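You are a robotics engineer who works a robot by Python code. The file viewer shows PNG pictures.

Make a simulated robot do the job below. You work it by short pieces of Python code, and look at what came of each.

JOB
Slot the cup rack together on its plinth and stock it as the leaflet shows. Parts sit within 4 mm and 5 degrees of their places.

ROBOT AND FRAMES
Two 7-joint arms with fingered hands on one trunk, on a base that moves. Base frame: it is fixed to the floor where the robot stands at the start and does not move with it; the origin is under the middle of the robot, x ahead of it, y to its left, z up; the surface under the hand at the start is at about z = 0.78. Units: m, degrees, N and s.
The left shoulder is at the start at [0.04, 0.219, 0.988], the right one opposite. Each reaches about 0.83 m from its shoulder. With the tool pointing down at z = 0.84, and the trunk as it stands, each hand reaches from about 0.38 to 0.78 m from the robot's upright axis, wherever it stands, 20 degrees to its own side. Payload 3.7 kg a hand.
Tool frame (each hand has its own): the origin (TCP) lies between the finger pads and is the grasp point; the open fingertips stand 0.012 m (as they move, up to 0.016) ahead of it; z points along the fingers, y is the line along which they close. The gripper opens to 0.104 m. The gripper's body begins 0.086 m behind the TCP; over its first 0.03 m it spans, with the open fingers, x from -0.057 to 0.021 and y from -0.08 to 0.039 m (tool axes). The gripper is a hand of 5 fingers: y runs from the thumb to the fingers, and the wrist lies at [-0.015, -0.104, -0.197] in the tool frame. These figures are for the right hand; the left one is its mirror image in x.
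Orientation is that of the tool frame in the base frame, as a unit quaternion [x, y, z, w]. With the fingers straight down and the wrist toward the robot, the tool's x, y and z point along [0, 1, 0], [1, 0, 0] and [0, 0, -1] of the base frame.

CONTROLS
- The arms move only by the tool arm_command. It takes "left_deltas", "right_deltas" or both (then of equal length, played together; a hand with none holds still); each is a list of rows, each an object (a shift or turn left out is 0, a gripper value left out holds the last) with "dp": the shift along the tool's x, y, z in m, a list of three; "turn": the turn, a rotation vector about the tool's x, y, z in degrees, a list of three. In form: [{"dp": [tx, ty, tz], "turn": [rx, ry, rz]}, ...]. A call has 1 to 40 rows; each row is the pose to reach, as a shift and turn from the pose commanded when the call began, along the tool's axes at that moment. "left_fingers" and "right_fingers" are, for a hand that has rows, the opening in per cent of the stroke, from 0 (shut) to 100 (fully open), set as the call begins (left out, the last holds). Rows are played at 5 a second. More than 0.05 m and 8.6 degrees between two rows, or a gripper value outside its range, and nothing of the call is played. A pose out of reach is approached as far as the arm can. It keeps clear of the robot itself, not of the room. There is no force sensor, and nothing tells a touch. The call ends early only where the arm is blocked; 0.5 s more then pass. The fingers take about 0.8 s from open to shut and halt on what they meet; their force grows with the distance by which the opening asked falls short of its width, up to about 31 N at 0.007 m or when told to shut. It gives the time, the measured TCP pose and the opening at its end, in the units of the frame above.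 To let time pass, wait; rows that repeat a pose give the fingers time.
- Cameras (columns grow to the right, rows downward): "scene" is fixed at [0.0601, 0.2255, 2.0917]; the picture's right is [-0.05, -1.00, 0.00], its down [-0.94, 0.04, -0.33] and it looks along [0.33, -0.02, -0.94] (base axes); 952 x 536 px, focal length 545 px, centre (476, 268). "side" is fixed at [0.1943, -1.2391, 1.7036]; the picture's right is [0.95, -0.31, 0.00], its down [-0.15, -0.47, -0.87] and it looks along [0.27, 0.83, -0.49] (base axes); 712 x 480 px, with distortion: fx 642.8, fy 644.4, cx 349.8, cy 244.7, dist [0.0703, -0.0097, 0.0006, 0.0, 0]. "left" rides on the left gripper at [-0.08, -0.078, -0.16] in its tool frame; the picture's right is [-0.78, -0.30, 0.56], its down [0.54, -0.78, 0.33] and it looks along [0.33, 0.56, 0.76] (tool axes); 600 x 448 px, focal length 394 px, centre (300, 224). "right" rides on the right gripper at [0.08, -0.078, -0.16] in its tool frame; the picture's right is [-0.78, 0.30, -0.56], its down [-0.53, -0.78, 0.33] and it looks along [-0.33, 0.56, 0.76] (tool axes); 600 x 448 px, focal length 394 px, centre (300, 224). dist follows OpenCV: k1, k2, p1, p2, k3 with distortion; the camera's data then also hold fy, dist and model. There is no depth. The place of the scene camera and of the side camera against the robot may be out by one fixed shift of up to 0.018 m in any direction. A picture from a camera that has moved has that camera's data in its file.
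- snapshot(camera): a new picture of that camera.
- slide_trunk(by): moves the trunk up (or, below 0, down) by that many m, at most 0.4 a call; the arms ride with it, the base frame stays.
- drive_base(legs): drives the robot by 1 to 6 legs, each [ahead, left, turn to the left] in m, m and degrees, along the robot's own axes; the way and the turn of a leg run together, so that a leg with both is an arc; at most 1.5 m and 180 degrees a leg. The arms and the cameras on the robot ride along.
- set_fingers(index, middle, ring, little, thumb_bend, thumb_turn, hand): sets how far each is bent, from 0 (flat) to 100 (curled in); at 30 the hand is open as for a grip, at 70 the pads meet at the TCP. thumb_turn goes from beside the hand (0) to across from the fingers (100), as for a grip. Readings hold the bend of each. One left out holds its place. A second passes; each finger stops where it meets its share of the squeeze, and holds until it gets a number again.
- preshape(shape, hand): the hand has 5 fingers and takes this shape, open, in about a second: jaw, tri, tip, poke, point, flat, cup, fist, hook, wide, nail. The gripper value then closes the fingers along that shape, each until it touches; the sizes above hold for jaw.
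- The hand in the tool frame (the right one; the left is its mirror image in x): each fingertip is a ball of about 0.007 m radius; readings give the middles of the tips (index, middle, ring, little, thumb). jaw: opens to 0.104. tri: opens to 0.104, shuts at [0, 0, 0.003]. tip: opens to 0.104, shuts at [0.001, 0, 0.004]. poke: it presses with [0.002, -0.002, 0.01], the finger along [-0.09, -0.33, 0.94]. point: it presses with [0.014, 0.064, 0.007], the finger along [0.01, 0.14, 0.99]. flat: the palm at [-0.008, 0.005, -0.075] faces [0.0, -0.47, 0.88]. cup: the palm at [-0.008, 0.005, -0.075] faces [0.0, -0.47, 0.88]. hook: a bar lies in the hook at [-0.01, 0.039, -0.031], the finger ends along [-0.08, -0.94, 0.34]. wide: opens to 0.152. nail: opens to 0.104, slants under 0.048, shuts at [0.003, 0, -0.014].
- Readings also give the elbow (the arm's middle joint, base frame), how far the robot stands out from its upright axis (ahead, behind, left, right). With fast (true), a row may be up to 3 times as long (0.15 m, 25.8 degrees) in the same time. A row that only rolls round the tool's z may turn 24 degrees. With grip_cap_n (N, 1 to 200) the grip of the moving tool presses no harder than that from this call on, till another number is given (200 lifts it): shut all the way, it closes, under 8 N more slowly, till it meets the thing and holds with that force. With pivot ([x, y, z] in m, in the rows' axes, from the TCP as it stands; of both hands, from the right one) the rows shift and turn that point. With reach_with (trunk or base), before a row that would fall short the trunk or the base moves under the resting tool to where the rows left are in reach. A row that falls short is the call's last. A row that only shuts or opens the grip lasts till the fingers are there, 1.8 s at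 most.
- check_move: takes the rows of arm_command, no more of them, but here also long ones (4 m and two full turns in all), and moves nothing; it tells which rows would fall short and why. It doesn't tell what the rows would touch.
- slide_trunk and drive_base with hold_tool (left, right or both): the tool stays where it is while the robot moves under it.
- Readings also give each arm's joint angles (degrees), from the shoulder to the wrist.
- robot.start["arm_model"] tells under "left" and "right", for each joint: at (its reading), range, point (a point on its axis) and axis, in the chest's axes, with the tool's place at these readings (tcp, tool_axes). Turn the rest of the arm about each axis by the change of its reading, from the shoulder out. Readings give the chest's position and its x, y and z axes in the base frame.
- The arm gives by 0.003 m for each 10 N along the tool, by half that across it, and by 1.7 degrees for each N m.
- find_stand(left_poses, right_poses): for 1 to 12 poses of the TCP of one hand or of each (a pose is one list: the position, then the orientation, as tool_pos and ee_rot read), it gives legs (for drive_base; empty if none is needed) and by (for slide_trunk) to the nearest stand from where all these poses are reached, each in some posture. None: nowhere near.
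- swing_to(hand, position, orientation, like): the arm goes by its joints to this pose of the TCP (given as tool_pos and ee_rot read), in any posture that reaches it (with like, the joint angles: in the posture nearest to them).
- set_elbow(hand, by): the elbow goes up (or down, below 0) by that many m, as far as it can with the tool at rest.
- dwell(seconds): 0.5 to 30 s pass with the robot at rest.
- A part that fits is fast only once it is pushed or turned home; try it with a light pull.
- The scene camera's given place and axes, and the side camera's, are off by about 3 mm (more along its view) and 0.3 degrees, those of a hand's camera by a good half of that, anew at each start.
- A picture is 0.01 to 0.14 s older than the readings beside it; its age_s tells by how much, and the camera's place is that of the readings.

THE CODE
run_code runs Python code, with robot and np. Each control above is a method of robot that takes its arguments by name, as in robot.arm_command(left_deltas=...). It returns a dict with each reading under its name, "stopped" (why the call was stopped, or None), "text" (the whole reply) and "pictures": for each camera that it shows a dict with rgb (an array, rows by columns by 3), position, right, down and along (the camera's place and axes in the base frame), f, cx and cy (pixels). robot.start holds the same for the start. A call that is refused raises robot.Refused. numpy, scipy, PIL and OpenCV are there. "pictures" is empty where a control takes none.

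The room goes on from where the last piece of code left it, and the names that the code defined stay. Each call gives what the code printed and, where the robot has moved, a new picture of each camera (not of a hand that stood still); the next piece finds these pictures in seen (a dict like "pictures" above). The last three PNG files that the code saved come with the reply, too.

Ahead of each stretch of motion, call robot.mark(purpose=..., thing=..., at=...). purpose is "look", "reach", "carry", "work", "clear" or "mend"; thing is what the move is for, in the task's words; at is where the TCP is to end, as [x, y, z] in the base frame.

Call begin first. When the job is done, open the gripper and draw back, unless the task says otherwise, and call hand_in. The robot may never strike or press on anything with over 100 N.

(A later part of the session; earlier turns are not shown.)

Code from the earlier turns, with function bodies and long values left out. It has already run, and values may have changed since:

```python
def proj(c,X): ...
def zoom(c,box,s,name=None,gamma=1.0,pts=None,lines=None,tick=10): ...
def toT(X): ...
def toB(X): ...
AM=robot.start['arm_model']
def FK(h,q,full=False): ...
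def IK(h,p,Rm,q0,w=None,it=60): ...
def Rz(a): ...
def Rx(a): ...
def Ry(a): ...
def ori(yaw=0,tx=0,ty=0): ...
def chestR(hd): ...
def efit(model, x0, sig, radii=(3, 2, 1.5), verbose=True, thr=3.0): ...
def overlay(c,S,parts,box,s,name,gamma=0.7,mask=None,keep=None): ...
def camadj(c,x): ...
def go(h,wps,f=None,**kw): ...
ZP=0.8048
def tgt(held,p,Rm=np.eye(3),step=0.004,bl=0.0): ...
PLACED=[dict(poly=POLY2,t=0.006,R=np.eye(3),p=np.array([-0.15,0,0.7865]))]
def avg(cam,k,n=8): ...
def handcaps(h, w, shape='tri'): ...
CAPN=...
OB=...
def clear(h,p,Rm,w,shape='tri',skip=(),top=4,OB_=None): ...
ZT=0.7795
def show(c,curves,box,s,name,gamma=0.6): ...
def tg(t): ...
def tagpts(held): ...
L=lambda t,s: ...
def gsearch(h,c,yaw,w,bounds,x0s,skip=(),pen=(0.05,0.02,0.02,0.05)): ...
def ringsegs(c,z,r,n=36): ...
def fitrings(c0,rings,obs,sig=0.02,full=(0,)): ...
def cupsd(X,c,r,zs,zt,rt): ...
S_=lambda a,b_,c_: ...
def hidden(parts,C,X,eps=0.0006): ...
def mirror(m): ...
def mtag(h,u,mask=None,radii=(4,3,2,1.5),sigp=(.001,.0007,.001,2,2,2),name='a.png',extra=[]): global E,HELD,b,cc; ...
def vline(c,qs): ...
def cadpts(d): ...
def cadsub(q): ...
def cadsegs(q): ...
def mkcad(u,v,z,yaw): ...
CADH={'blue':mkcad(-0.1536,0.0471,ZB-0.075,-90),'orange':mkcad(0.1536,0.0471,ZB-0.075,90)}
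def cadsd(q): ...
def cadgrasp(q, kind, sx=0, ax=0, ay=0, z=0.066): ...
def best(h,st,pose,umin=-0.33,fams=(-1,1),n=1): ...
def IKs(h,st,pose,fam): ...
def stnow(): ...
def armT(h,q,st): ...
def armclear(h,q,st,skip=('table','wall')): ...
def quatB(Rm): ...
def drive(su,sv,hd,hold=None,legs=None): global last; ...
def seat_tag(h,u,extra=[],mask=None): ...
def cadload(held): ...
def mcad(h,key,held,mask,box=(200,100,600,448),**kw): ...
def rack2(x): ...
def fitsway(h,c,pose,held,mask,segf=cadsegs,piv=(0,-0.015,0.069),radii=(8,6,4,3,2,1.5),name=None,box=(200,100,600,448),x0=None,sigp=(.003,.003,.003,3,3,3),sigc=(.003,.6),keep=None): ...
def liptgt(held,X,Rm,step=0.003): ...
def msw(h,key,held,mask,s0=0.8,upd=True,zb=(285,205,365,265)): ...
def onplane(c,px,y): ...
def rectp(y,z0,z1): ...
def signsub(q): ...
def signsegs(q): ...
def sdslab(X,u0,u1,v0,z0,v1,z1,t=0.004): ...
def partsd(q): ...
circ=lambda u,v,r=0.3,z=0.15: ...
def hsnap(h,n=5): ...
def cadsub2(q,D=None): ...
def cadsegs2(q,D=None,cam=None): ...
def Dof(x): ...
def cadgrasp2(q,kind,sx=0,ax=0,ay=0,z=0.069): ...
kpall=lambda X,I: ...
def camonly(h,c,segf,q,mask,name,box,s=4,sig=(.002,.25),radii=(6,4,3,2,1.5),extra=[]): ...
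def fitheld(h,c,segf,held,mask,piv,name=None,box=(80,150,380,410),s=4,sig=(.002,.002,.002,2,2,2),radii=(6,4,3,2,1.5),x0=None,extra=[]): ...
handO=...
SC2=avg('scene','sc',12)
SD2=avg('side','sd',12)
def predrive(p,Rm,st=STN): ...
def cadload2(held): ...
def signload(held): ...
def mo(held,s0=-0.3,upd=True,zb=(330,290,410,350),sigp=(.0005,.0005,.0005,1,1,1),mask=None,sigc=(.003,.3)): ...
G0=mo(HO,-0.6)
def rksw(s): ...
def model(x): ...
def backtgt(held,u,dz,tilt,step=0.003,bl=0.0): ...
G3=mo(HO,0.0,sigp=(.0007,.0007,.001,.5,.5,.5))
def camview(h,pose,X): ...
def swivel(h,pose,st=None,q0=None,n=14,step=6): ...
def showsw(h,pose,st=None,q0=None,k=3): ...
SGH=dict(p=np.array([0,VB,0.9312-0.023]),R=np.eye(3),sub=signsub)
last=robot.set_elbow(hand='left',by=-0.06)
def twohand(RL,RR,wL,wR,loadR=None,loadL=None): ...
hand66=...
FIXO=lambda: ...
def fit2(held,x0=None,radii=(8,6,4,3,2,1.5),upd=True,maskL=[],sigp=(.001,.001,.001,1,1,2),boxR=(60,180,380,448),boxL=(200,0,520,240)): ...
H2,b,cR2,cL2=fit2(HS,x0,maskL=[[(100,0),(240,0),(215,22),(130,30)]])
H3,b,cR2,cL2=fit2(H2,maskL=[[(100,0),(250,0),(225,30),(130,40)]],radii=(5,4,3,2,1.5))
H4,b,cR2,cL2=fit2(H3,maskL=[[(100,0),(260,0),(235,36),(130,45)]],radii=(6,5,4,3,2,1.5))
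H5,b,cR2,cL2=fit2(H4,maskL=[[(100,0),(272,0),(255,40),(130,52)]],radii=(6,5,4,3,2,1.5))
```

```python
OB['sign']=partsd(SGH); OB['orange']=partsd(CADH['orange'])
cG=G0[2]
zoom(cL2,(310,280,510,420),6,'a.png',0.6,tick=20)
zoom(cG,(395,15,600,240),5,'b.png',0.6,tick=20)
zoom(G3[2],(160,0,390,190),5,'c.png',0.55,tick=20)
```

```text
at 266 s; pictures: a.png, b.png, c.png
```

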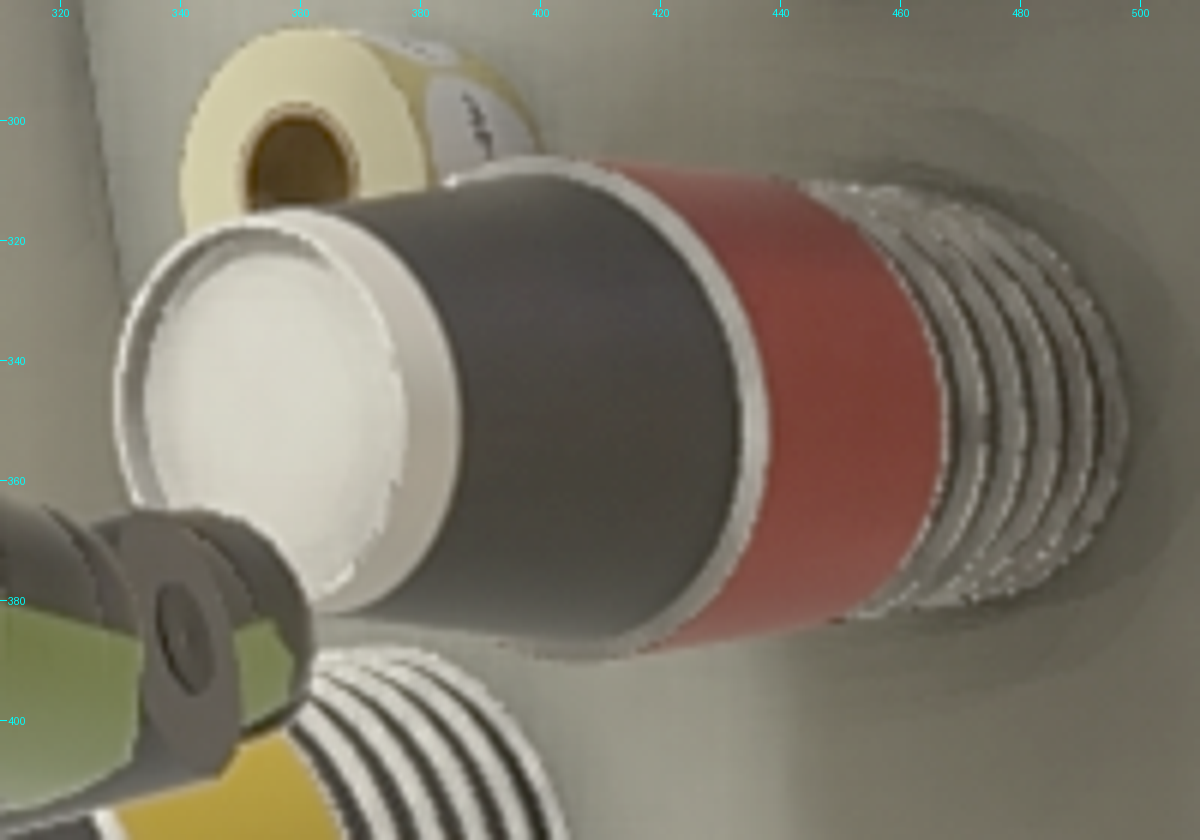

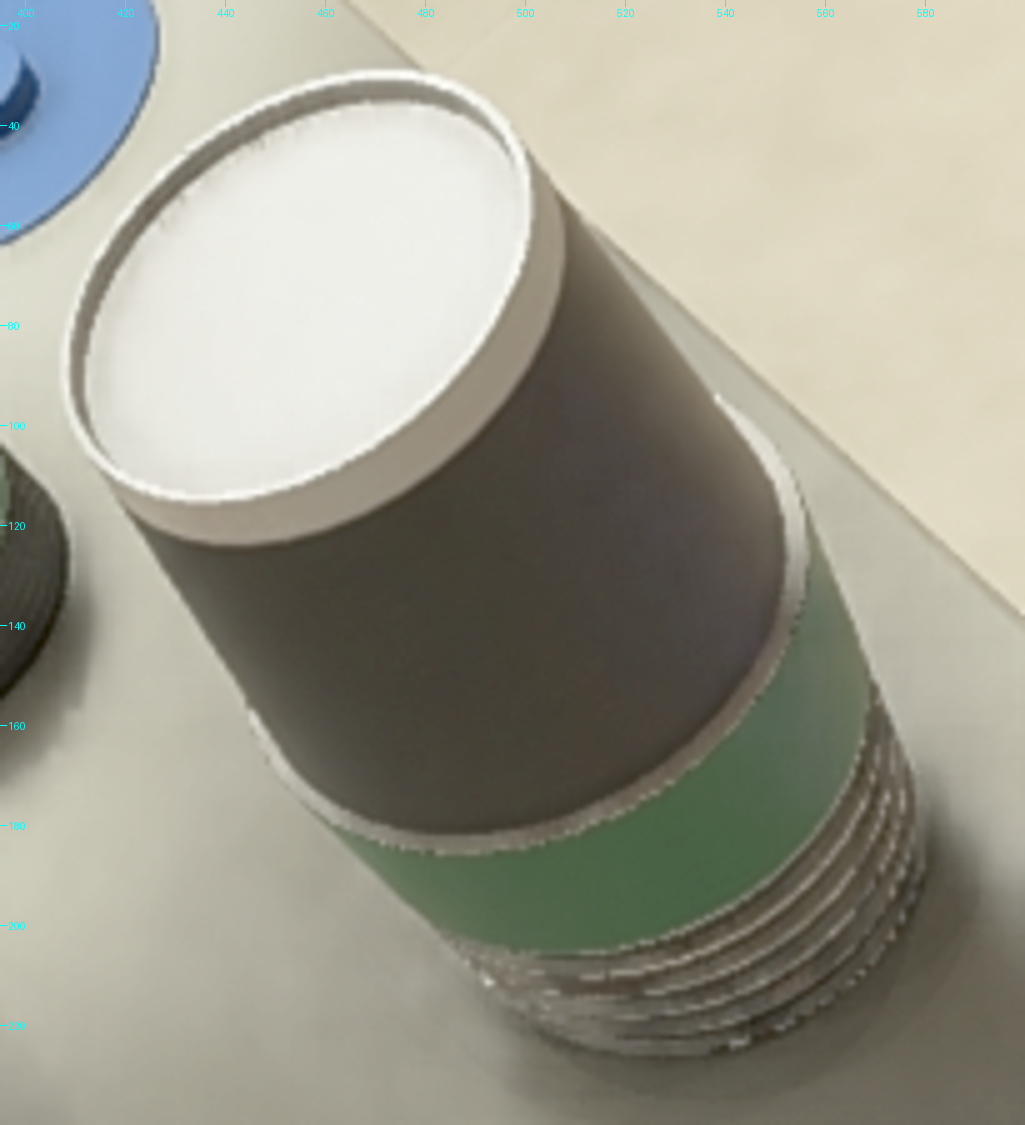

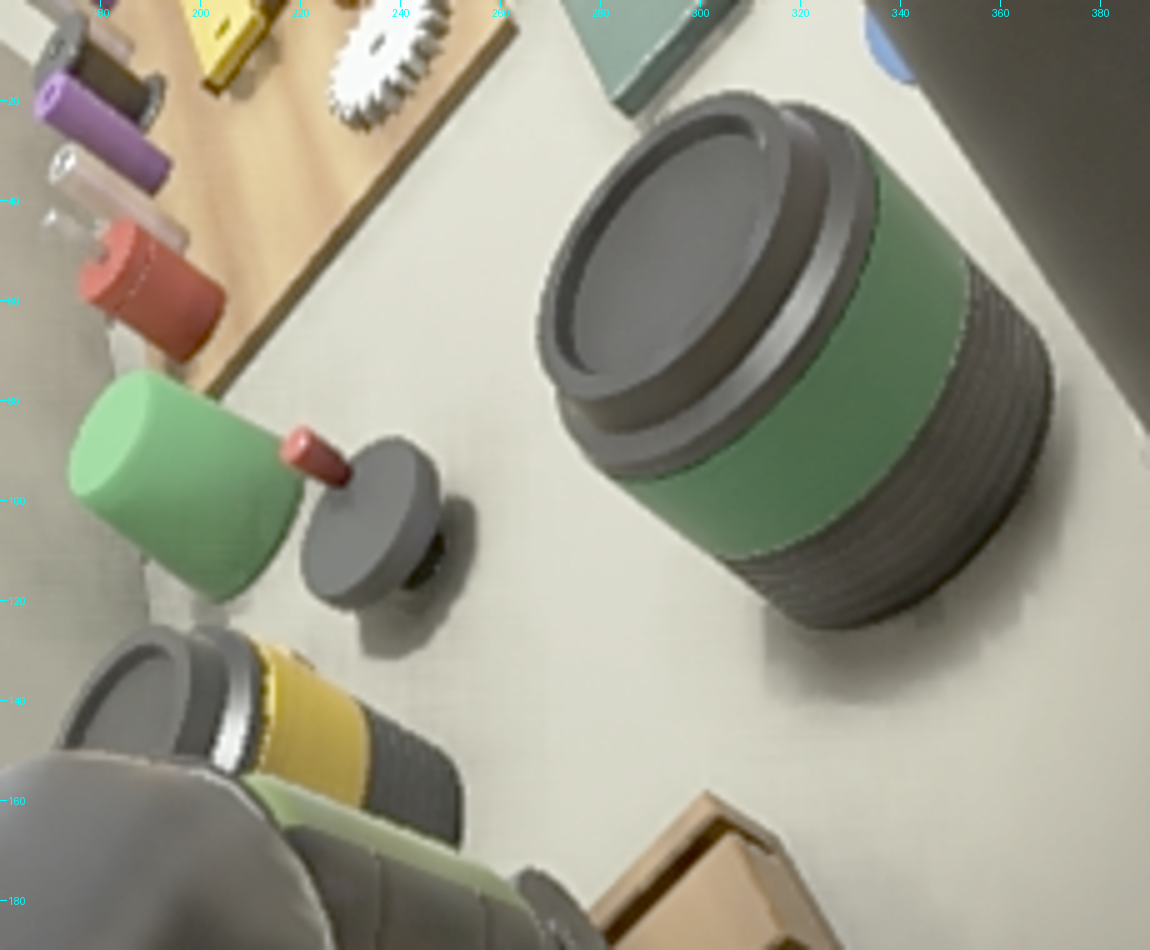

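```python
def revgeo(q):
    D=q['D']
    if q['kind']=='cup':
        rw=D['rt']+(D['rc']-D['rt'])*D['hw']/(D['zt']-D['zc'])
        rings=[(D['r0'],0.0015),(D['r0'],D['zb0']),(D['r0'],D['zb1']),(D['rc'],D['zc']),(rw,D['zt']-D['hw']),(D['rt'],D['zt'])]
        sides=[((D['r0'],D['zb0']),(D['r0'],D['zb1'])),((D['rc'],D['zc']),(D['rt'],D['zt']))]
        prof=np.array([(0,D['r0']),(D['zb1'],D['r0']),(D['zc'],D['rc']),(D['zt'],D['rt'])])
    else:
        rings=[(D['r0'],0.0007),(D['r0'],D['z1']),(D['r0'],D['z2']),(D['r0'],D['z3']),(D['rd0'],D['z4']),(D['rd1'],D['zt']),(D['ri'],D['zt'])]
        sides=[((D['r0'],0.001),(D['r0'],D['z3'])),((D['rd0'],D['z4']),(D['rd1'],D['zt']))]
        prof=np.array([(0,D['r0']),(D['z3'],D['r0']),(D['z4'],D['rd0']),(D['zt'],D['rd1'])])
    return rings,sides,prof
def revsegs(q,cam):
    rings,sides,prof=revgeo(q); a=np.linspace(0,2*np.pi,41); S=[]
    for r,z in rings:
        P=np.c_[1.002*r*np.cos(a),1.002*r*np.sin(a),np.full(41,z)]; S+=list(np.stack([P[:-1],P[1:]],1))
    cp=q['R'].T@(toT(cam['position'])-q['p']); d=np.hypot(*cp[:2]); a0=np.arctan2(cp[1],cp[0])
    for (r1,z1),(r2,z2) in sides:
        rr=r1+(r2-r1)*(cp[2]-z1)/(z2-z1); da=np.arccos(np.clip(rr/d,-.999,.999))
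        for s in (1,-1):
            e=np.array([np.cos(a0+s*da),np.sin(a0+s*da)]); S.append([np.r_[r1*e,z1],np.r_[r2*e,z2]])
    return np.array(S)@q['R'].T+q['p']
def revvis(qs,cam):
    cp=toT(cam['position'])
    def kp(X,I):
        ok=np.ones(len(X),bool); d=cp-X; d/=np.linalg.norm(d,axis=1)[:,None]; ts=np.r_[np.arange(0.001,0.03,0.001),np.arange(0.03,0.3,0.004)]
        for q in qs:
            prof=revgeo(q)[2]; Y=(X[:,None]+d[:,None]*ts[None,:,None]-q['p'])@q['R']
            ins=(Y[...,2]>0)&(Y[...,2]<prof[-1,0]-0.0003)&(np.hypot(Y[...,0],Y[...,1])<np.interp(Y[...,2],prof[:,0],prof[:,1])-0.0004)
            ok&=~ins.any(1)
        return ok
    return kp
def revsd(q):
    prof=revgeo(q)[2]; P=np.r_[[[0,0]],prof[:,::-1],[[0,prof[-1,0]]]]
    def f(X):
        Y=(X-q['p'])@q['R']; Z=np.c_[np.hypot(Y[:,0],Y[:,1]),Y[:,2]]; A=P[:-1]; B=P[1:]; e=B-A
        t=np.clip(((Z[:,None]-A)*e).sum(2)/(e*e).sum(1),0,1); d=np.linalg.norm(Z[:,None]-A-t[...,None]*e,axis=2).min(1)
        ins=(Z[:,1]>0)&(Z[:,1]<prof[-1,0])&(Z[:,0]<np.interp(Z[:,1],prof[:,0],prof[:,1])); return np.where(ins,-d,d)
    return f
def mkcup(u,v,r0,zb0,zb1,zt,rt): return dict(kind='cup',p=np.array([u,v,ZT]),R=np.eye(3),D=dict(r0=r0,zb0=zb0,zb1=zb1,rc=r0-0.003,zc=zb1+0.002,zt=zt,rt=rt,hw=0.008))
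ST={'redcup':mkcup(-0.243,0.112,0.034,0.06,0.1085,0.170,0.022),'grncup':mkcup(0.273,-0.072,0.0404,0.06,0.1095,0.1975,0.030),'yelcup':mkcup(-0.306,0.234,0.038,0.06,0.109,0.1885,0.026)}
def showrev(c,q,name,s=5,pad=20):
    S=revsegs(q,c); P=np.array(proj(c,toB(S.reshape(-1,3)))); box=(max(0,int(P[:,0].min()-pad)),max(0,int(P[:,1].min()-pad)),min(c['rgb'].shape[1],int(P[:,0].max()+pad)),min(c['rgb'].shape[0],int(P[:,1].max()+pad)))
    s=max(2,min(14,int(900/max(box[2]-box[0],box[3]-box[1]))))
    overlay(c,S,[],box,s,name,keep=revvis([q],c))
showrev(cL2,ST['redcup'],'a.png'); showrev(cG,ST['grncup'],'b.png'); showrev(SC2,ST['yelcup'],'c.png',pad=8)
```

```text
at 266 s; pictures: a.png, b.png, c.png
```

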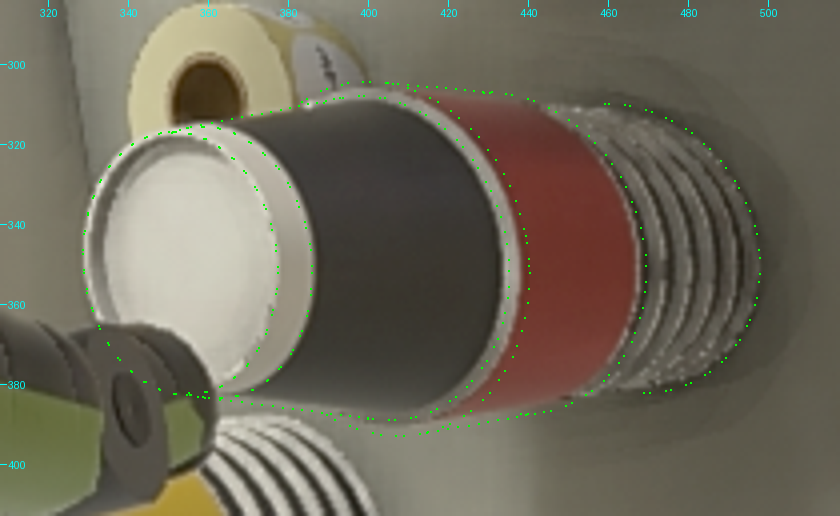

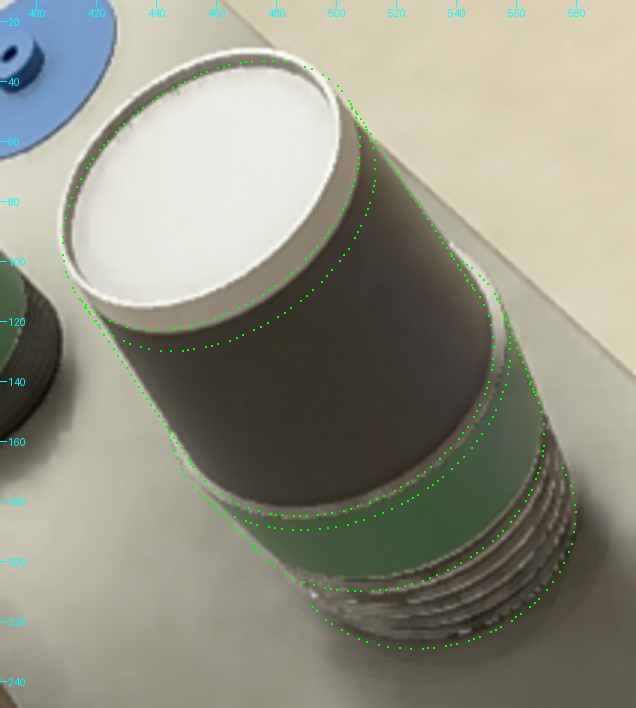

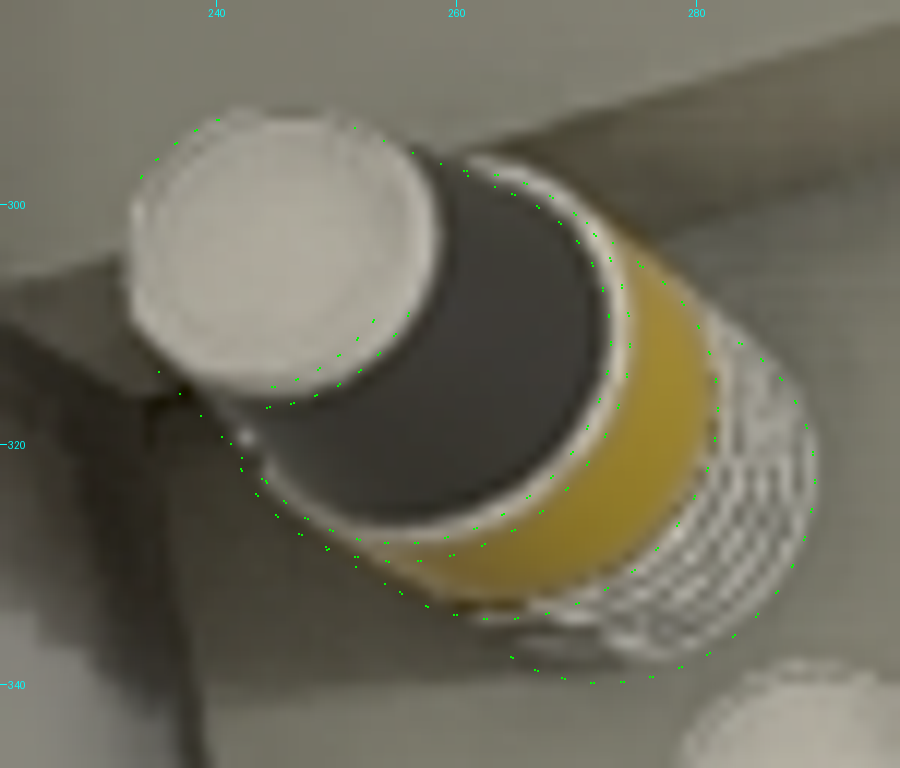

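```python
SC2a=camadj(SC2,[-0.0004,-0.0025,-0.0007,0,0,-0.05]); SD3=avg('side','sd',10)
def fitrev(key,views,x0=None,radii=(4,3,2,1.5),sigD=0.002,sigp=0.004,names='abc'):
    q0=ST[key]; ks=list(q0['D']); n=len(ks)
    def mk(x): return dict(q0,p=q0['p']+[x[0],x[1],0],D={k:q0['D'][k]+x[2+i] for i,k in enumerate(ks)})
    def model(x):
        q=mk(x); out=[]
        for j,(c,mask,occ,sg) in enumerate(views):
            cc=camadj(c,np.r_[x[2+n+3*j:5+n+3*j],0,0,0]); out.append((cc,revsegs(q,cc),occ,mask,revvis([q]+[ST[k] for k in ST if k!=key],cc)))
        return out
    xx=np.zeros(2+n+3*len(views))
    for k,v in (x0 or {}).items(): xx[{'u':0,'v':1}.get(k) if k in 'uv' else 2+ks.index(k)]=v
    x,sdv=efit(model,xx,[sigp]*2+[sigD]*n+[v[3] for v in views for i in range(3)],radii=radii)
    q=mk(x); print(key,np.round(q['p'],4),{k:round(float(v)*1000,1) for k,v in q['D'].items()},'cams',np.round(x[2+n:]*1000,1))
    for nm,m in zip(names,model(x)):
        if nm==' ': continue
        c=m[0]; P=np.array(proj(c,toB(m[1].reshape(-1,3)))); pad=10; box=(max(0,int(P[:,0].min()-pad)),max(0,int(P[:,1].min()-pad)),min(c['rgb'].shape[1],int(P[:,0].max()+pad)),min(c['rgb'].shape[0],int(P[:,1].max()+pad)))
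        overlay(c,m[1],m[2],box,max(2,min(14,int(800/max(box[2]-box[0],box[3]-box[1])))),nm+'.png',keep=m[4],mask=m[3])
    ST[key]=q; OB[key]=revsd(q); return q
RK=rack2(np.zeros(7))+FIXO()
fitrev('redcup',[(cL2,hand66,RK,.001),(SC2a,[],RK,.0007),(SD2,[],RK,.002)],dict(r0=-0.001,rc=-0.001),names='a  ')
fitrev('grncup',[(cG,handO,RK,.0015),(G3[2],handO,RK,.0015),(SC2a,[],RK,.0007),(SD3,[],RK,.002)],dict(r0=-0.001,rc=-0.001,zt=0.005,zb1=0.002,zc=0.002,zb0=0.002,rt=-0.002),names='b   ',radii=(5,4,3,2,1.5))
fitrev('yelcup',[(cL2,hand66,RK,.001),(SC2a,[],RK,.0007),(SD2,[],RK,.002)],dict(v=0.003,r0=-0.001),names='c  ')
```

```text
n,med [(241, 0.16), (10, 0.66), (10, 0.16)]
redcup [-0.2423  0.1108  0.7795] {'r0': 32.1, 'zb0': 61.1, 'zb1': 110.8, 'rc': 29.5, 'zc': 112.1, 'zt': 170.8, 'rt': 21.4, 'hw': 8.6} cams [ 0.6  0.4 -0.4 -0.2  0.   0.1 -0.7 -1.5  0.4]
n,med [(358, 0.32), (281, 0.1), (4, 0.26), (32, 0.28)]
grncup [ 0.2749 -0.0727  0.7795] {'r0': 40.1, 'zb0': 61.2, 'zb1': 110.7, 'rc': 37.7, 'zc': 112.4, 'zt': 200.0, 'rt': 28.0, 'hw': 9.0} cams [ 0.3  0.2 -1.2 -0.6 -0.9  1.1  0.1  0.1  0.  -0.5  0.7  1.8]
n,med [(55, 0.09), (16, 0.58), (24, 0.19)]
yelcup [-0.307   0.2357  0.7795] {'r0': 36.3, 'zb0': 55.8, 'zb1': 110.5, 'rc': 34.0, 'zc': 110.9, 'zt': 185.1, 'rt': 25.5, 'hw': 9.6} cams [-0.2 -0.4  0.   0.1  0.3  0.1 -0.3 -0.4  0.4]
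at 266 s; pictures: a.png, b.png, c.png
```

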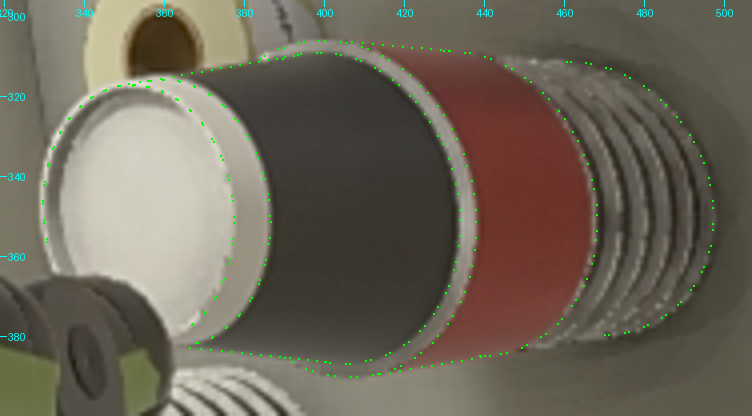

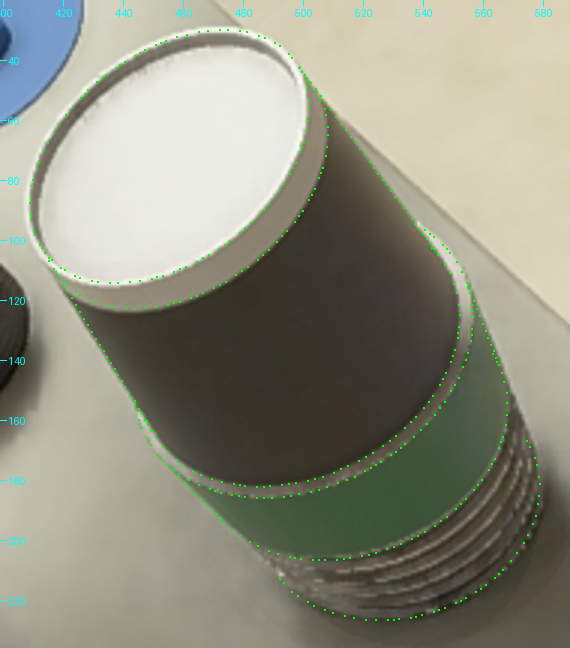

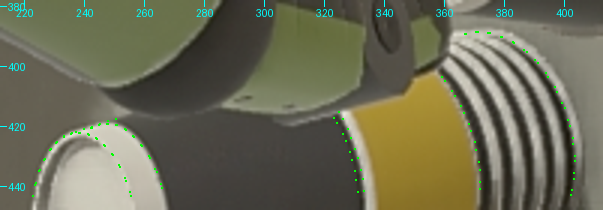

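```python
ST['yelcup']['D'].update(r0=0.036,zb0=0.061,zb1=0.1107,zc=0.1123,rc=0.0336,rt=0.0247,hw=0.009)
def mklid(u,v,r0): return dict(kind='lid',p=np.array([u,v,ZT]),R=np.eye(3),D=dict(r0=r0,z1=0.033,z2=0.066,z3=0.071,z4=0.075,rd0=r0*0.86,rd1=r0*0.82,zt=0.085,ri=r0*0.68))
ST['grnlid']=mklid(0.451,0.022,0.041); ST['yellid']=mklid(0.474,0.20,0.037); ST['redlid']=mklid(-0.280,-0.062,0.033)
showrev(G3[2],ST['grnlid'],'a.png'); showrev(cG,ST['grnlid'],'b.png'); showrev(SD3,ST['grnlid'],'c.png',pad=8)
```

```text
at 266 s; pictures: a.png, b.png, c.png
```

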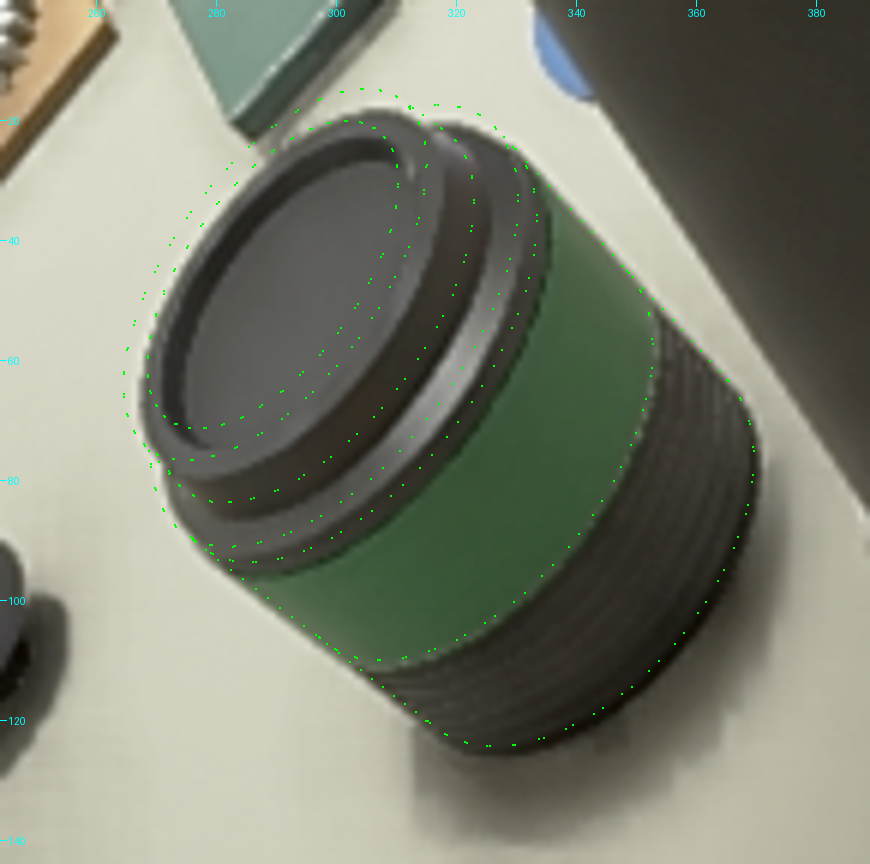

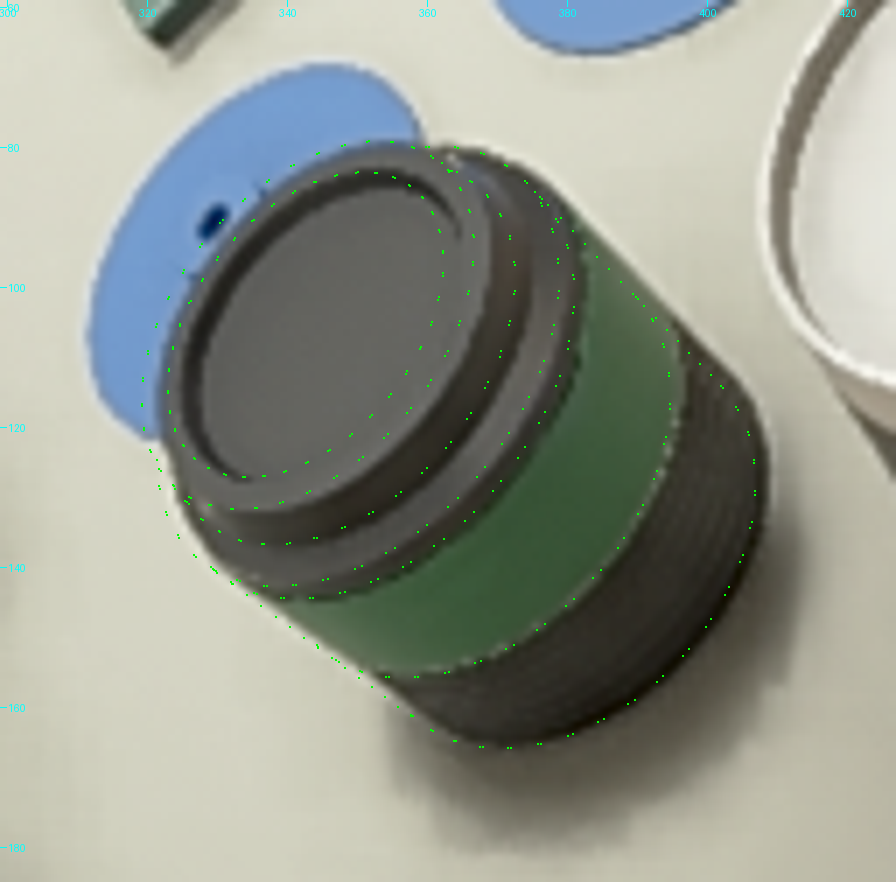

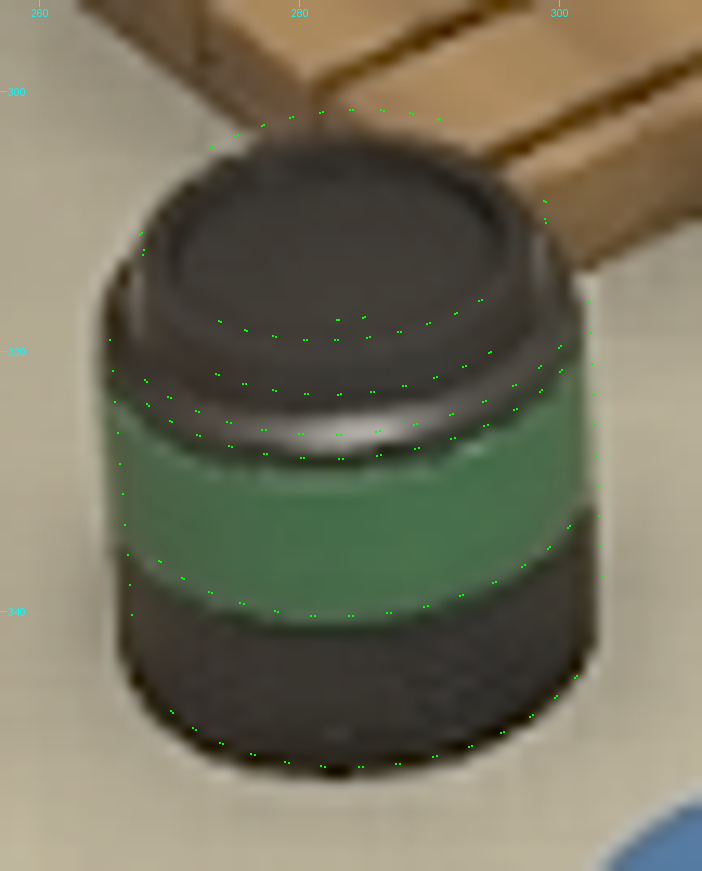

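```python
fitrev('grnlid',[(G3[2],handO,RK,.002),(cG,handO,RK,.002),(SC2a,[],RK,.0007),(SD3,[],RK,.002)],dict(u=-0.001,v=-0.001,zt=-0.004,z4=-0.003,z3=-0.003,z2=-0.002,z1=-0.001),names='ab  ',radii=(3,2,1.5,1.5))
Dg=ST['grnlid']['D']
for k,r0 in (('yellid',Dg['r0']-0.004),('redlid',Dg['r0']-0.008)):
    f=r0/Dg['r0']; ST[k]['D']={kk:(v*f if kk[0]=='r' else v) for kk,v in Dg.items()}
fitrev('yellid',[(G3[2],handO,RK,.002),(SC2a,[],RK,.0007),(SD3,[],RK,.002)],names='   ',sigD=0.0007)
fitrev('redlid',[(SC2a,[],RK,.0007),(SD2,[[(110,232),(135,231),(150,227),(170,218),(260,230),(260,280),(110,280)]],RK,.002)],names='c ',sigD=0.0007)
```

```text
n,med [(172, 0.09), (105, 0.13), (5, 0.26), (16, 0.2)]
grnlid [0.4496 0.0211 0.7795] {'r0': 41.5, 'z1': 33.8, 'z2': 64.6, 'z3': 71.1, 'z4': 73.3, 'rd0': 35.9, 'rd1': 33.4, 'zt': 82.4, 'ri': 27.9} cams [-0.2 -1.2  1.3  0.5  1.3 -1.6 -0.  -0.1 -0.  -0.1  0.4  0. ]
n,med [(16, 0.14), (6, 0.53), (16, 0.42)]
yellid [0.4779 0.2012 0.7795] {'r0': 38.0, 'z1': 33.8, 'z2': 64.6, 'z3': 71.1, 'z4': 73.3, 'rd0': 32.3, 'rd1': 30.2, 'zt': 82.4, 'ri': 25.2} cams [ 0.6 -0.7  0.3 -0.1  0.1 -0.  -0.5 -0.4 -0. ]
n,med [(6, 0.27), (12, 0.12)]
redlid [-0.2803 -0.0606  0.7795] {'r0': 33.3, 'z1': 33.8, 'z2': 64.6, 'z3': 71.1, 'z4': 73.3, 'rd0': 29.0, 'rd1': 27.0, 'zt': 82.4, 'ri': 22.5} cams [ 0.  -0.1  0.   0.   0.1  0. ]
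at 266 s; pictures: a.png, b.png, c.png
```

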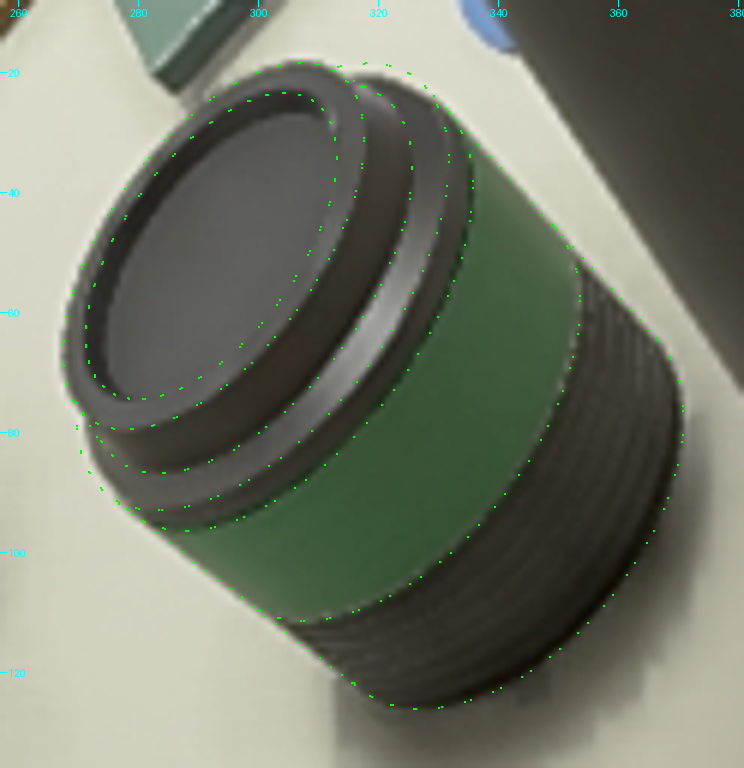

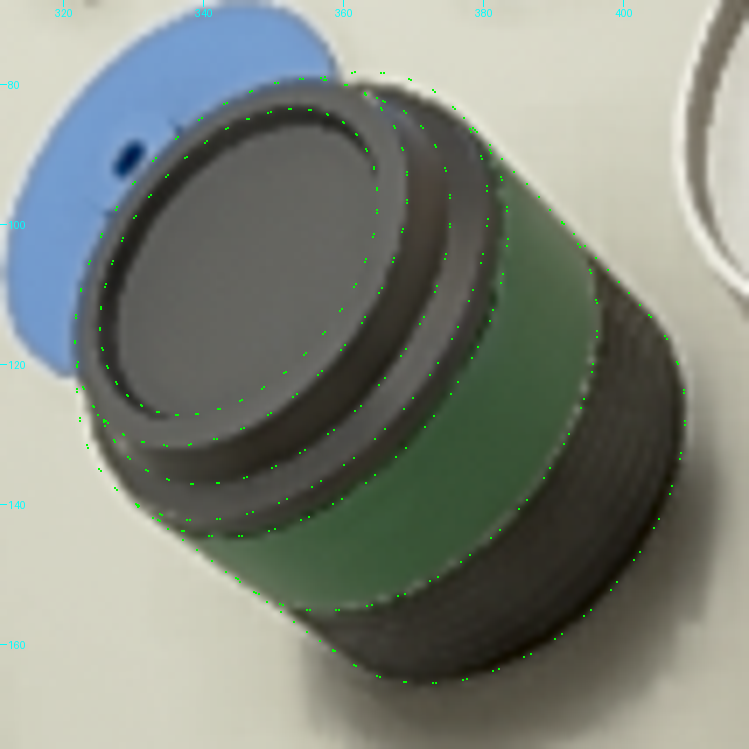

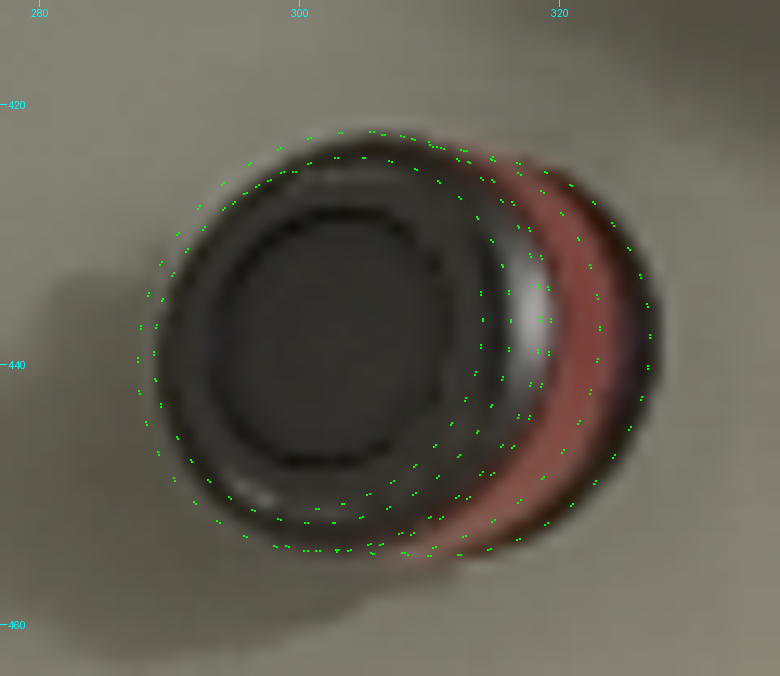

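```python
for k,o in (('grnlid',0),('yellid',0.004),('redlid',0.008)):
    ST[k]['D']=dict(r0=0.0413-o,z1=0.0335,z2=0.0645,z3=0.070,z4=0.073,rd0=0.0355-o,rd1=0.0334-o,zt=0.082,ri=0.0279-o); OB[k]=revsd(ST[k])
for k in ST: OB[k]=revsd(ST[k])
BAY={'red':-0.1,'yel':0.0,'grn':0.1}
def home(k): return dict(ST[k],p=np.array([BAY[k[:3]],0.0471 if k[3:]=='cup' else -0.0471,ZP]),R=np.eye(3))
def rat(q,z): p=revgeo(q)[2]; return float(np.interp(z,p[:,0],p[:,1]))
def cupgrasp(h,q,yaw,lean,d=0.022,ax=0):
    Rm=Rz(yaw)@Ry(lean if h=='left' else -lean)@Rx(ax)@ori(0)
    return q['p']+q['R']@[0,0,q['D']['zt']-d]-Rm@[0,0,0.0035],Rm
def marg(h,pose,q0=None):
    su,sv,hd,dz=stnow(); Rc=chestR(hd); pc=np.array([su,sv,0.987+dz]); rg=np.array(AM[h]['range'])
    q,e=IK(h,Rc.T@(pose[0]-pc),Rc.T@pose[1],np.array(last[h+'_joint angles'] if q0 is None else q0),it=200)
    return (round(float(np.minimum(q-rg[:,0],rg[:,1]-q).min())),np.round(Rc@FK(h,q,True)[2][3]+pc,2).tolist()) if e<0.002 else None
for k,h,yaws in (('redcup','left',(-90,-60,-30,0)),('yelcup','left',(-105,-90,-75)),('grncup','right',(0,30,60,90))):
    q=home(k); w=2*rat(q,q['D']['zt']-0.022)+0.016
    for lean in (15,25,35):
        for yw in yaws:
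            P=cupgrasp(h,q,yw,lean); print(k,lean,yw,clear(h,*P,w,top=2,skip=(k,)),clear(h,*P,w,OB_={'self':revsd(q)}),marg(h,P))
```

```text
redcup 15 -90 [(4.9, 'sign', 'l1'), (9.9, 'blue', 't3')] [(5.2, 'self', 'r1')] (30, [-0.27, -0.26, 1.06])
redcup 15 -60 [(5.8, 'sign', 'palm'), (11.9, 'blue', 't3')] [(5.2, 'self', 'r1')] (41, [-0.28, -0.29, 1.05])
redcup 15 -30 [(-3.1, 'sign', 'm1'), (16.6, 'rack', 't3')] [(5.2, 'self', 'r1')] (36, [-0.27, -0.29, 1.04])
redcup 15 0 [(-0.4, 'sign', 'i1'), (13.6, 'rack', 'i3')] [(5.2, 'self', 'r1')] (20, [-0.23, -0.26, 1.03])
redcup 25 -90 [(9.9, 'blue', 't3'), (12.6, 'sign', 'l1')] [(7.6, 'self', 'r1')] (38, [-0.28, -0.29, 1.05])
redcup 25 -60 [(11.9, 'blue', 't3'), (13.7, 'sign', 'palm')] [(7.6, 'self', 'r1')] (38, [-0.29, -0.31, 1.04])
redcup 25 -30 [(0.9, 'sign', 'm1'), (15.9, 'rack', 'i3')] [(7.6, 'self', 'r1')] (33, [-0.26, -0.29, 1.03])
redcup 25 0 [(2.4, 'sign', 'i1'), (12.6, 'rack', 'i3')] [(7.6, 'self', 'r1')] (15, [-0.21, -0.25, 1.02])
redcup 35 -90 [(9.9, 'blue', 't3'), (12.6, 'rack', 'i3')] [(7.4, 'self', 'i3')] (44, [-0.29, -0.32, 1.04])
redcup 35 -60 [(11.9, 'blue', 't3'), (13.8, 'rack', 'i3')] [(7.4, 'self', 'i3')] (32, [-0.29, -0.33, 1.03])
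redcup 35 -30 [(3.7, 'sign', 'm1'), (14.9, 'rack', 'i3')] [(7.4, 'self', 'i3')] (30, [-0.25, -0.29, 1.01])
redcup 35 0 [(-2.7, 'sign', 'm1'), (11.7, 'rack', 'i3')] [(7.4, 'self', 'i3')] (12, [-0.2, -0.24, 1.02])
yelcup 15 -105 [(6.9, 'sign', 'l1'), (28.1, 'rack', 'i3')] [(4.7, 'self', 'r1')] (26, [-0.22, -0.22, 1.07])
yelcup 15 -90 [(1.6, 'sign', 'l1'), (27.6, 'rack', 'i3')] [(4.7, 'self', 'r1')] (33, [-0.23, -0.23, 1.06])
yelcup 15 -75 [(-1.3, 'sign', 'l1'), (27.6, 'rack', 'i3')] [(4.7, 'self', 'r1')] (37, [-0.24, -0.24, 1.05])
yelcup 25 -105 [(15.7, 'sign', 'l1'), (27.1, 'rack', 'i3')] [(7.6, 'self', 'r1')] (33, [-0.24, -0.24, 1.05])
yelcup 25 -90 [(10.7, 'sign', 'l1'), (26.6, 'rack', 'i3')] [(7.6, 'self', 'r1')] (40, [-0.24, -0.26, 1.04])
yelcup 25 -75 [(7.4, 'sign', 'l1'), (26.6, 'rack', 'i3')] [(7.6, 'self', 'r1')] (39, [-0.25, -0.26, 1.04])
yelcup 35 -105 [(25.2, 'sign', 'l1'), (26.2, 'rack', 'i3')] [(7.5, 'self', 'i3')] (41, [-0.25, -0.27, 1.03])
yelcup 35 -90 [(20.5, 'sign', 'l1'), (25.7, 'rack', 'i3')] [(7.5, 'self', 'i3')] (39, [-0.25, -0.28, 1.03])
yelcup 35 -75 [(16.9, 'sign', 'l1'), (25.7, 'rack', 'i3')] [(7.5, 'self', 'i3')] (33, [-0.25, -0.28, 1.02])
grncup 15 0 [(-5.3, 'sign', 'i1'), (42.2, 'rack', 'i3')] [(4.7, 'self', 'r1')] (9, [0.36, -0.05, 1.18])
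grncup 15 30 [(-8.1, 'sign', 'm1'), (42.8, 'rack', 'i3')] [(4.7, 'self', 'r1')] (30, [0.41, -0.06, 1.19])
grncup 15 60 [(4.6, 'sign', 'm2'), (30.6, 'orange', 't3')] [(4.7, 'self', 'r1')] (33, [0.46, -0.07, 1.2])
grncup 15 90 [(4.9, 'sign', 'l1'), (28.1, 'orange', 't3')] [(4.7, 'self', 'r1')] (40, [0.48, -0.08, 1.22])
grncup 25 0 [(-8.2, 'sign', 'i1'), (41.2, 'rack', 'i3')] [(7.6, 'self', 'r1')] (4, [0.32, -0.05, 1.19])
grncup 25 30 [(-10.8, 'sign', 'm1'), (41.8, 'rack', 'i3')] [(7.6, 'self', 'r1')] (23, [0.38, -0.05, 1.2])
grncup 25 60 [(7.2, 'sign', 'm2'), (30.6, 'orange', 't3')] [(7.6, 'self', 'r1')] (30, [0.45, -0.06, 1.21])
grncup 25 90 [(12.6, 'sign', 'l1'), (28.1, 'orange', 't3')] [(7.6, 'self', 'r1')] (33, [0.49, -0.08, 1.23])
grncup 35 0 [(-8.7, 'sign', 'i1'), (40.2, 'rack', 'i3')] [(7.5, 'self', 'i3')] (0, [0.29, -0.06, 1.19])
grncup 35 30 [(-9.1, 'sign', 'm2'), (40.8, 'rack', 'i3')] [(7.5, 'self', 'i3')] (16, [0.35, -0.05, 1.21])
grncup 35 60 [(9.6, 'sign', 'm3'), (30.6, 'orange', 't3')] [(7.5, 'self', 'i3')] (27, [0.42, -0.06, 1.22])
grncup 35 90 [(21.8, 'sign', 'l1'), (28.1, 'orange', 't3')] [(7.5, 'self', 'i3')] (27, [0.49, -0.08, 1.24])
at 266 s; pictures: none, as the robot has not moved
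```

```python
for k,h,yaws in (('redcup','left',(-75,-60,-45,-30,-15,0)),('yelcup','left',(-45,-30,-15,0,15)),('grncup','right',(30,45,60,75,90,105,120))):
    q=ST[k]; w=2*rat(q,q['D']['zt']-0.022)+0.018
    for lean in (30,):
        for yw in yaws:
            P=cupgrasp(h,q,yw,lean); P2=(P[0]+[0,0,0.17],P[1]); print(k,lean,yw,clear(h,*P,w,top=3,skip=(k,)+(('redcup',) if k=='yelcup' else ())),marg(h,P),marg(h,P2))
```

```text
redcup 30 -75 [(17.1, 'blue', 'i1'), (21.9, 'rack', 'i2'), (49.8, 'wall', 'wrist')] (47, [-0.29, -0.29, 1.06]) (31, [-0.31, -0.26, 1.13])
redcup 30 -60 [(24.5, 'rack', 'i1'), (25.6, 'blue', 'i1'), (81.5, 'wall', 'wrist')] (55, [-0.3, -0.31, 1.05]) (36, [-0.32, -0.27, 1.13])
redcup 30 -45 [(33.2, 'rack', 'i1'), (34.1, 'blue', 'i1'), (85.0, 'yelcup', 'l1')] (57, [-0.3, -0.31, 1.05]) (38, [-0.32, -0.27, 1.13])
redcup 30 -30 [(38.0, 'blue', 't1'), (42.7, 'rack', 'i1'), (78.0, 'yelcup', 'm3')] (53, [-0.29, -0.3, 1.04]) (34, [-0.31, -0.26, 1.13])
redcup 30 -15 [(27.0, 'blue', 't1'), (51.4, 'rack', 'i1'), (69.8, 'yelcup', 'm3')] (45, [-0.27, -0.28, 1.04]) (27, [-0.29, -0.24, 1.13])
redcup 30 0 [(17.9, 'blue', 't1'), (41.4, 'sign', 'cam'), (51.0, 'rack', 't1')] (36, [-0.25, -0.26, 1.04]) (19, [-0.28, -0.22, 1.13])
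yelcup 30 -45 [(49.5, 'wall', 'wrist'), (76.0, 'ledge', 'i3'), (96.4, 'blue', 'cam')] (19, [-0.22, -0.18, 1.15]) (28, [-0.24, -0.17, 1.22])
yelcup 30 -30 [(66.7, 'wall', 't3'), (74.9, 'ledge', 'i3'), (82.8, 'blue', 'cam')] (32, [-0.22, -0.19, 1.13]) (38, [-0.24, -0.17, 1.2])
yelcup 30 -15 [(70.9, 'wall', 'l1'), (74.7, 'ledge', 'i3'), (78.7, 'sign', 'cam')] (33, [-0.21, -0.18, 1.13]) (38, [-0.23, -0.17, 1.21])
yelcup 30 0 [(66.1, 'wall', 'l1'), (67.3, 'sign', 'cam'), (74.7, 'ledge', 'i3')] (23, [-0.18, -0.16, 1.14]) (30, [-0.2, -0.15, 1.22])
yelcup 30 15 [(62.8, 'wall', 'l1'), (74.7, 'ledge', 'i3'), (90.9, 'sign', 'cam')] None None
grncup 30 30 [(73.7, 'orange', 'm2'), (78.0, 'rack', 'i2'), (153.3, 'tags', 'i2')] None None
grncup 30 45 [(71.8, 'orange', 'm2'), (77.1, 'rack', 'i2'), (144.7, 'tags', 'i2')] None None
grncup 30 60 [(75.9, 'orange', 'm2'), (77.5, 'rack', 'm2'), (138.2, 'tags', 'i3')] None None
grncup 30 75 [(79.9, 'rack', 'm3'), (81.5, 'orange', 'm3'), (133.3, 'tags', 'i3')] None None
grncup 30 90 [(84.1, 'rack', 'm3'), (90.0, 'orange', 'm3'), (131.8, 'tags', 'i3')] (0, [0.65, -0.24, 1.22]) None
grncup 30 105 [(92.0, 'rack', 'm3'), (100.7, 'orange', 'm3'), (133.8, 'tags', 'i3')] (6, [0.65, -0.25, 1.23]) (5, [0.65, -0.26, 1.25])
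grncup 30 120 [(101.7, 'rack', 'm3'), (112.5, 'orange', 'm3'), (138.1, 'tags', 'm3')] (13, [0.64, -0.24, 1.24]) (12, [0.65, -0.25, 1.25])
at 266 s; pictures: none, as the robot has not moved
```

```python
q=ST['grncup']
for h,yaws,leans in (('right',(90,105,120),(20,25)),('left',(-60,-90),(25,30))):
    for lean in leans:
        for yw in yaws:
            P=cupgrasp(h,q,yw,lean); P2=(P[0]+[0,0,0.17],P[1]); print(h,lean,yw,marg(h,P),marg(h,P2))
print(np.round(PLACED[1]['poly']+[0,PLACED[1]['p'][2]],4).tolist())
P,r,lab=handcaps('right',0.067,'tri')
for k in (0,1,2,3,4,5,6,7,8,12,13,14):
    i=np.where(lab==k)[0]; print(CAPN[k],np.round(P[i[0]]*1000,1),np.round(P[i[-1]]*1000,1),np.round(r[i[0]]*1000,1),np.round(r[i[-1]]*1000,1))
```

```text
right 20 90 (5, [0.64, -0.23, 1.22]) (6, [0.64, -0.23, 1.25])
right 20 105 (11, [0.64, -0.23, 1.23]) (12, [0.64, -0.23, 1.24])
right 20 120 (18, [0.63, -0.22, 1.23]) (18, [0.63, -0.22, 1.24])
right 25 90 (3, [0.65, -0.24, 1.22]) (2, [0.65, -0.24, 1.25])
right 25 105 (9, [0.65, -0.24, 1.23]) (8, [0.65, -0.25, 1.25])
right 25 120 (15, [0.64, -0.23, 1.24]) (15, [0.64, -0.23, 1.25])
left 25 -60 (12, [-0.04, -0.22, 1.01]) (6, [-0.02, -0.14, 1.16])
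left 25 -90 (20, [-0.08, -0.22, 1.01]) (14, [-0.07, -0.14, 1.14])
left 30 -60 (11, [-0.03, -0.23, 1.01]) (5, [-0.02, -0.14, 1.16])
left 30 -90 (20, [-0.08, -0.23, 1.01]) (14, [-0.07, -0.14, 1.14])
[[-0.1059, 0.7919], [-0.1039, 0.7899], [0.1039, 0.7899], [0.1059, 0.7919], [0.1059, 0.9312], [0.0996, 0.9312], [0.0976, 0.9292], [0.0976, 0.9112], [0.0908, 0.9112], [0.0908, 0.9292], [0.0888, 0.9312], [0.0054, 0.9312], [0.0034, 0.9292], [0.0034, 0.9112], [-0.0034, 0.9112], [-0.0034, 0.9292], [-0.0054, 0.9312], [-0.016, 0.9312], [-0.06, 0.8618], [-0.0888, 0.8618], [-0.0908, 0.8598], [-0.0908, 0.8418], [-0.0976, 0.8418], [-0.0976, 0.8598], [-0.0996, 0.8618], [-0.1059, 0.8618]]
i1 [ 13.  22. -68.] [ 10.8  46.6 -31.1] 9.0 9.0
i2 [ 10.8  46.6 -31.1] [  8.7  43.7 -11. ] 8.0 8.0
i3 [  8.7  43.7 -11. ] [ 6.5 40.5  4. ] 7.2 7.2
m1 [ -9.   24.4 -68. ] [ -9.7  54.6 -31.1] 9.0 9.0
m2 [ -9.7  54.6 -31.1] [-10.3  50.1 -11. ] 8.0 8.0
m3 [-10.3  50.1 -11. ] [-11.   40.5   4. ] 7.2 7.2
r1 [-29.  22. -68.] [-28.  16. -26.] 9.0 9.0
r2 [-28.  16. -26.] [-26.8  -6.  -40. ] 8.0 8.0
r3 [-26.8  -6.  -40. ] [-24.6  -5.  -66. ] 7.0 7.0
t1 [  2. -34. -88.] [  1.  -42.5 -50. ] 17.0 17.0
t2 [  1.  -42.5 -50. ] [  0.  -45.7 -16. ] 11.0 11.0
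t3 [  0.  -45.7 -16. ] [  0.  -41.5   3. ] 8.0 8.0
at 266 s; pictures: none, as the robot has not moved
```

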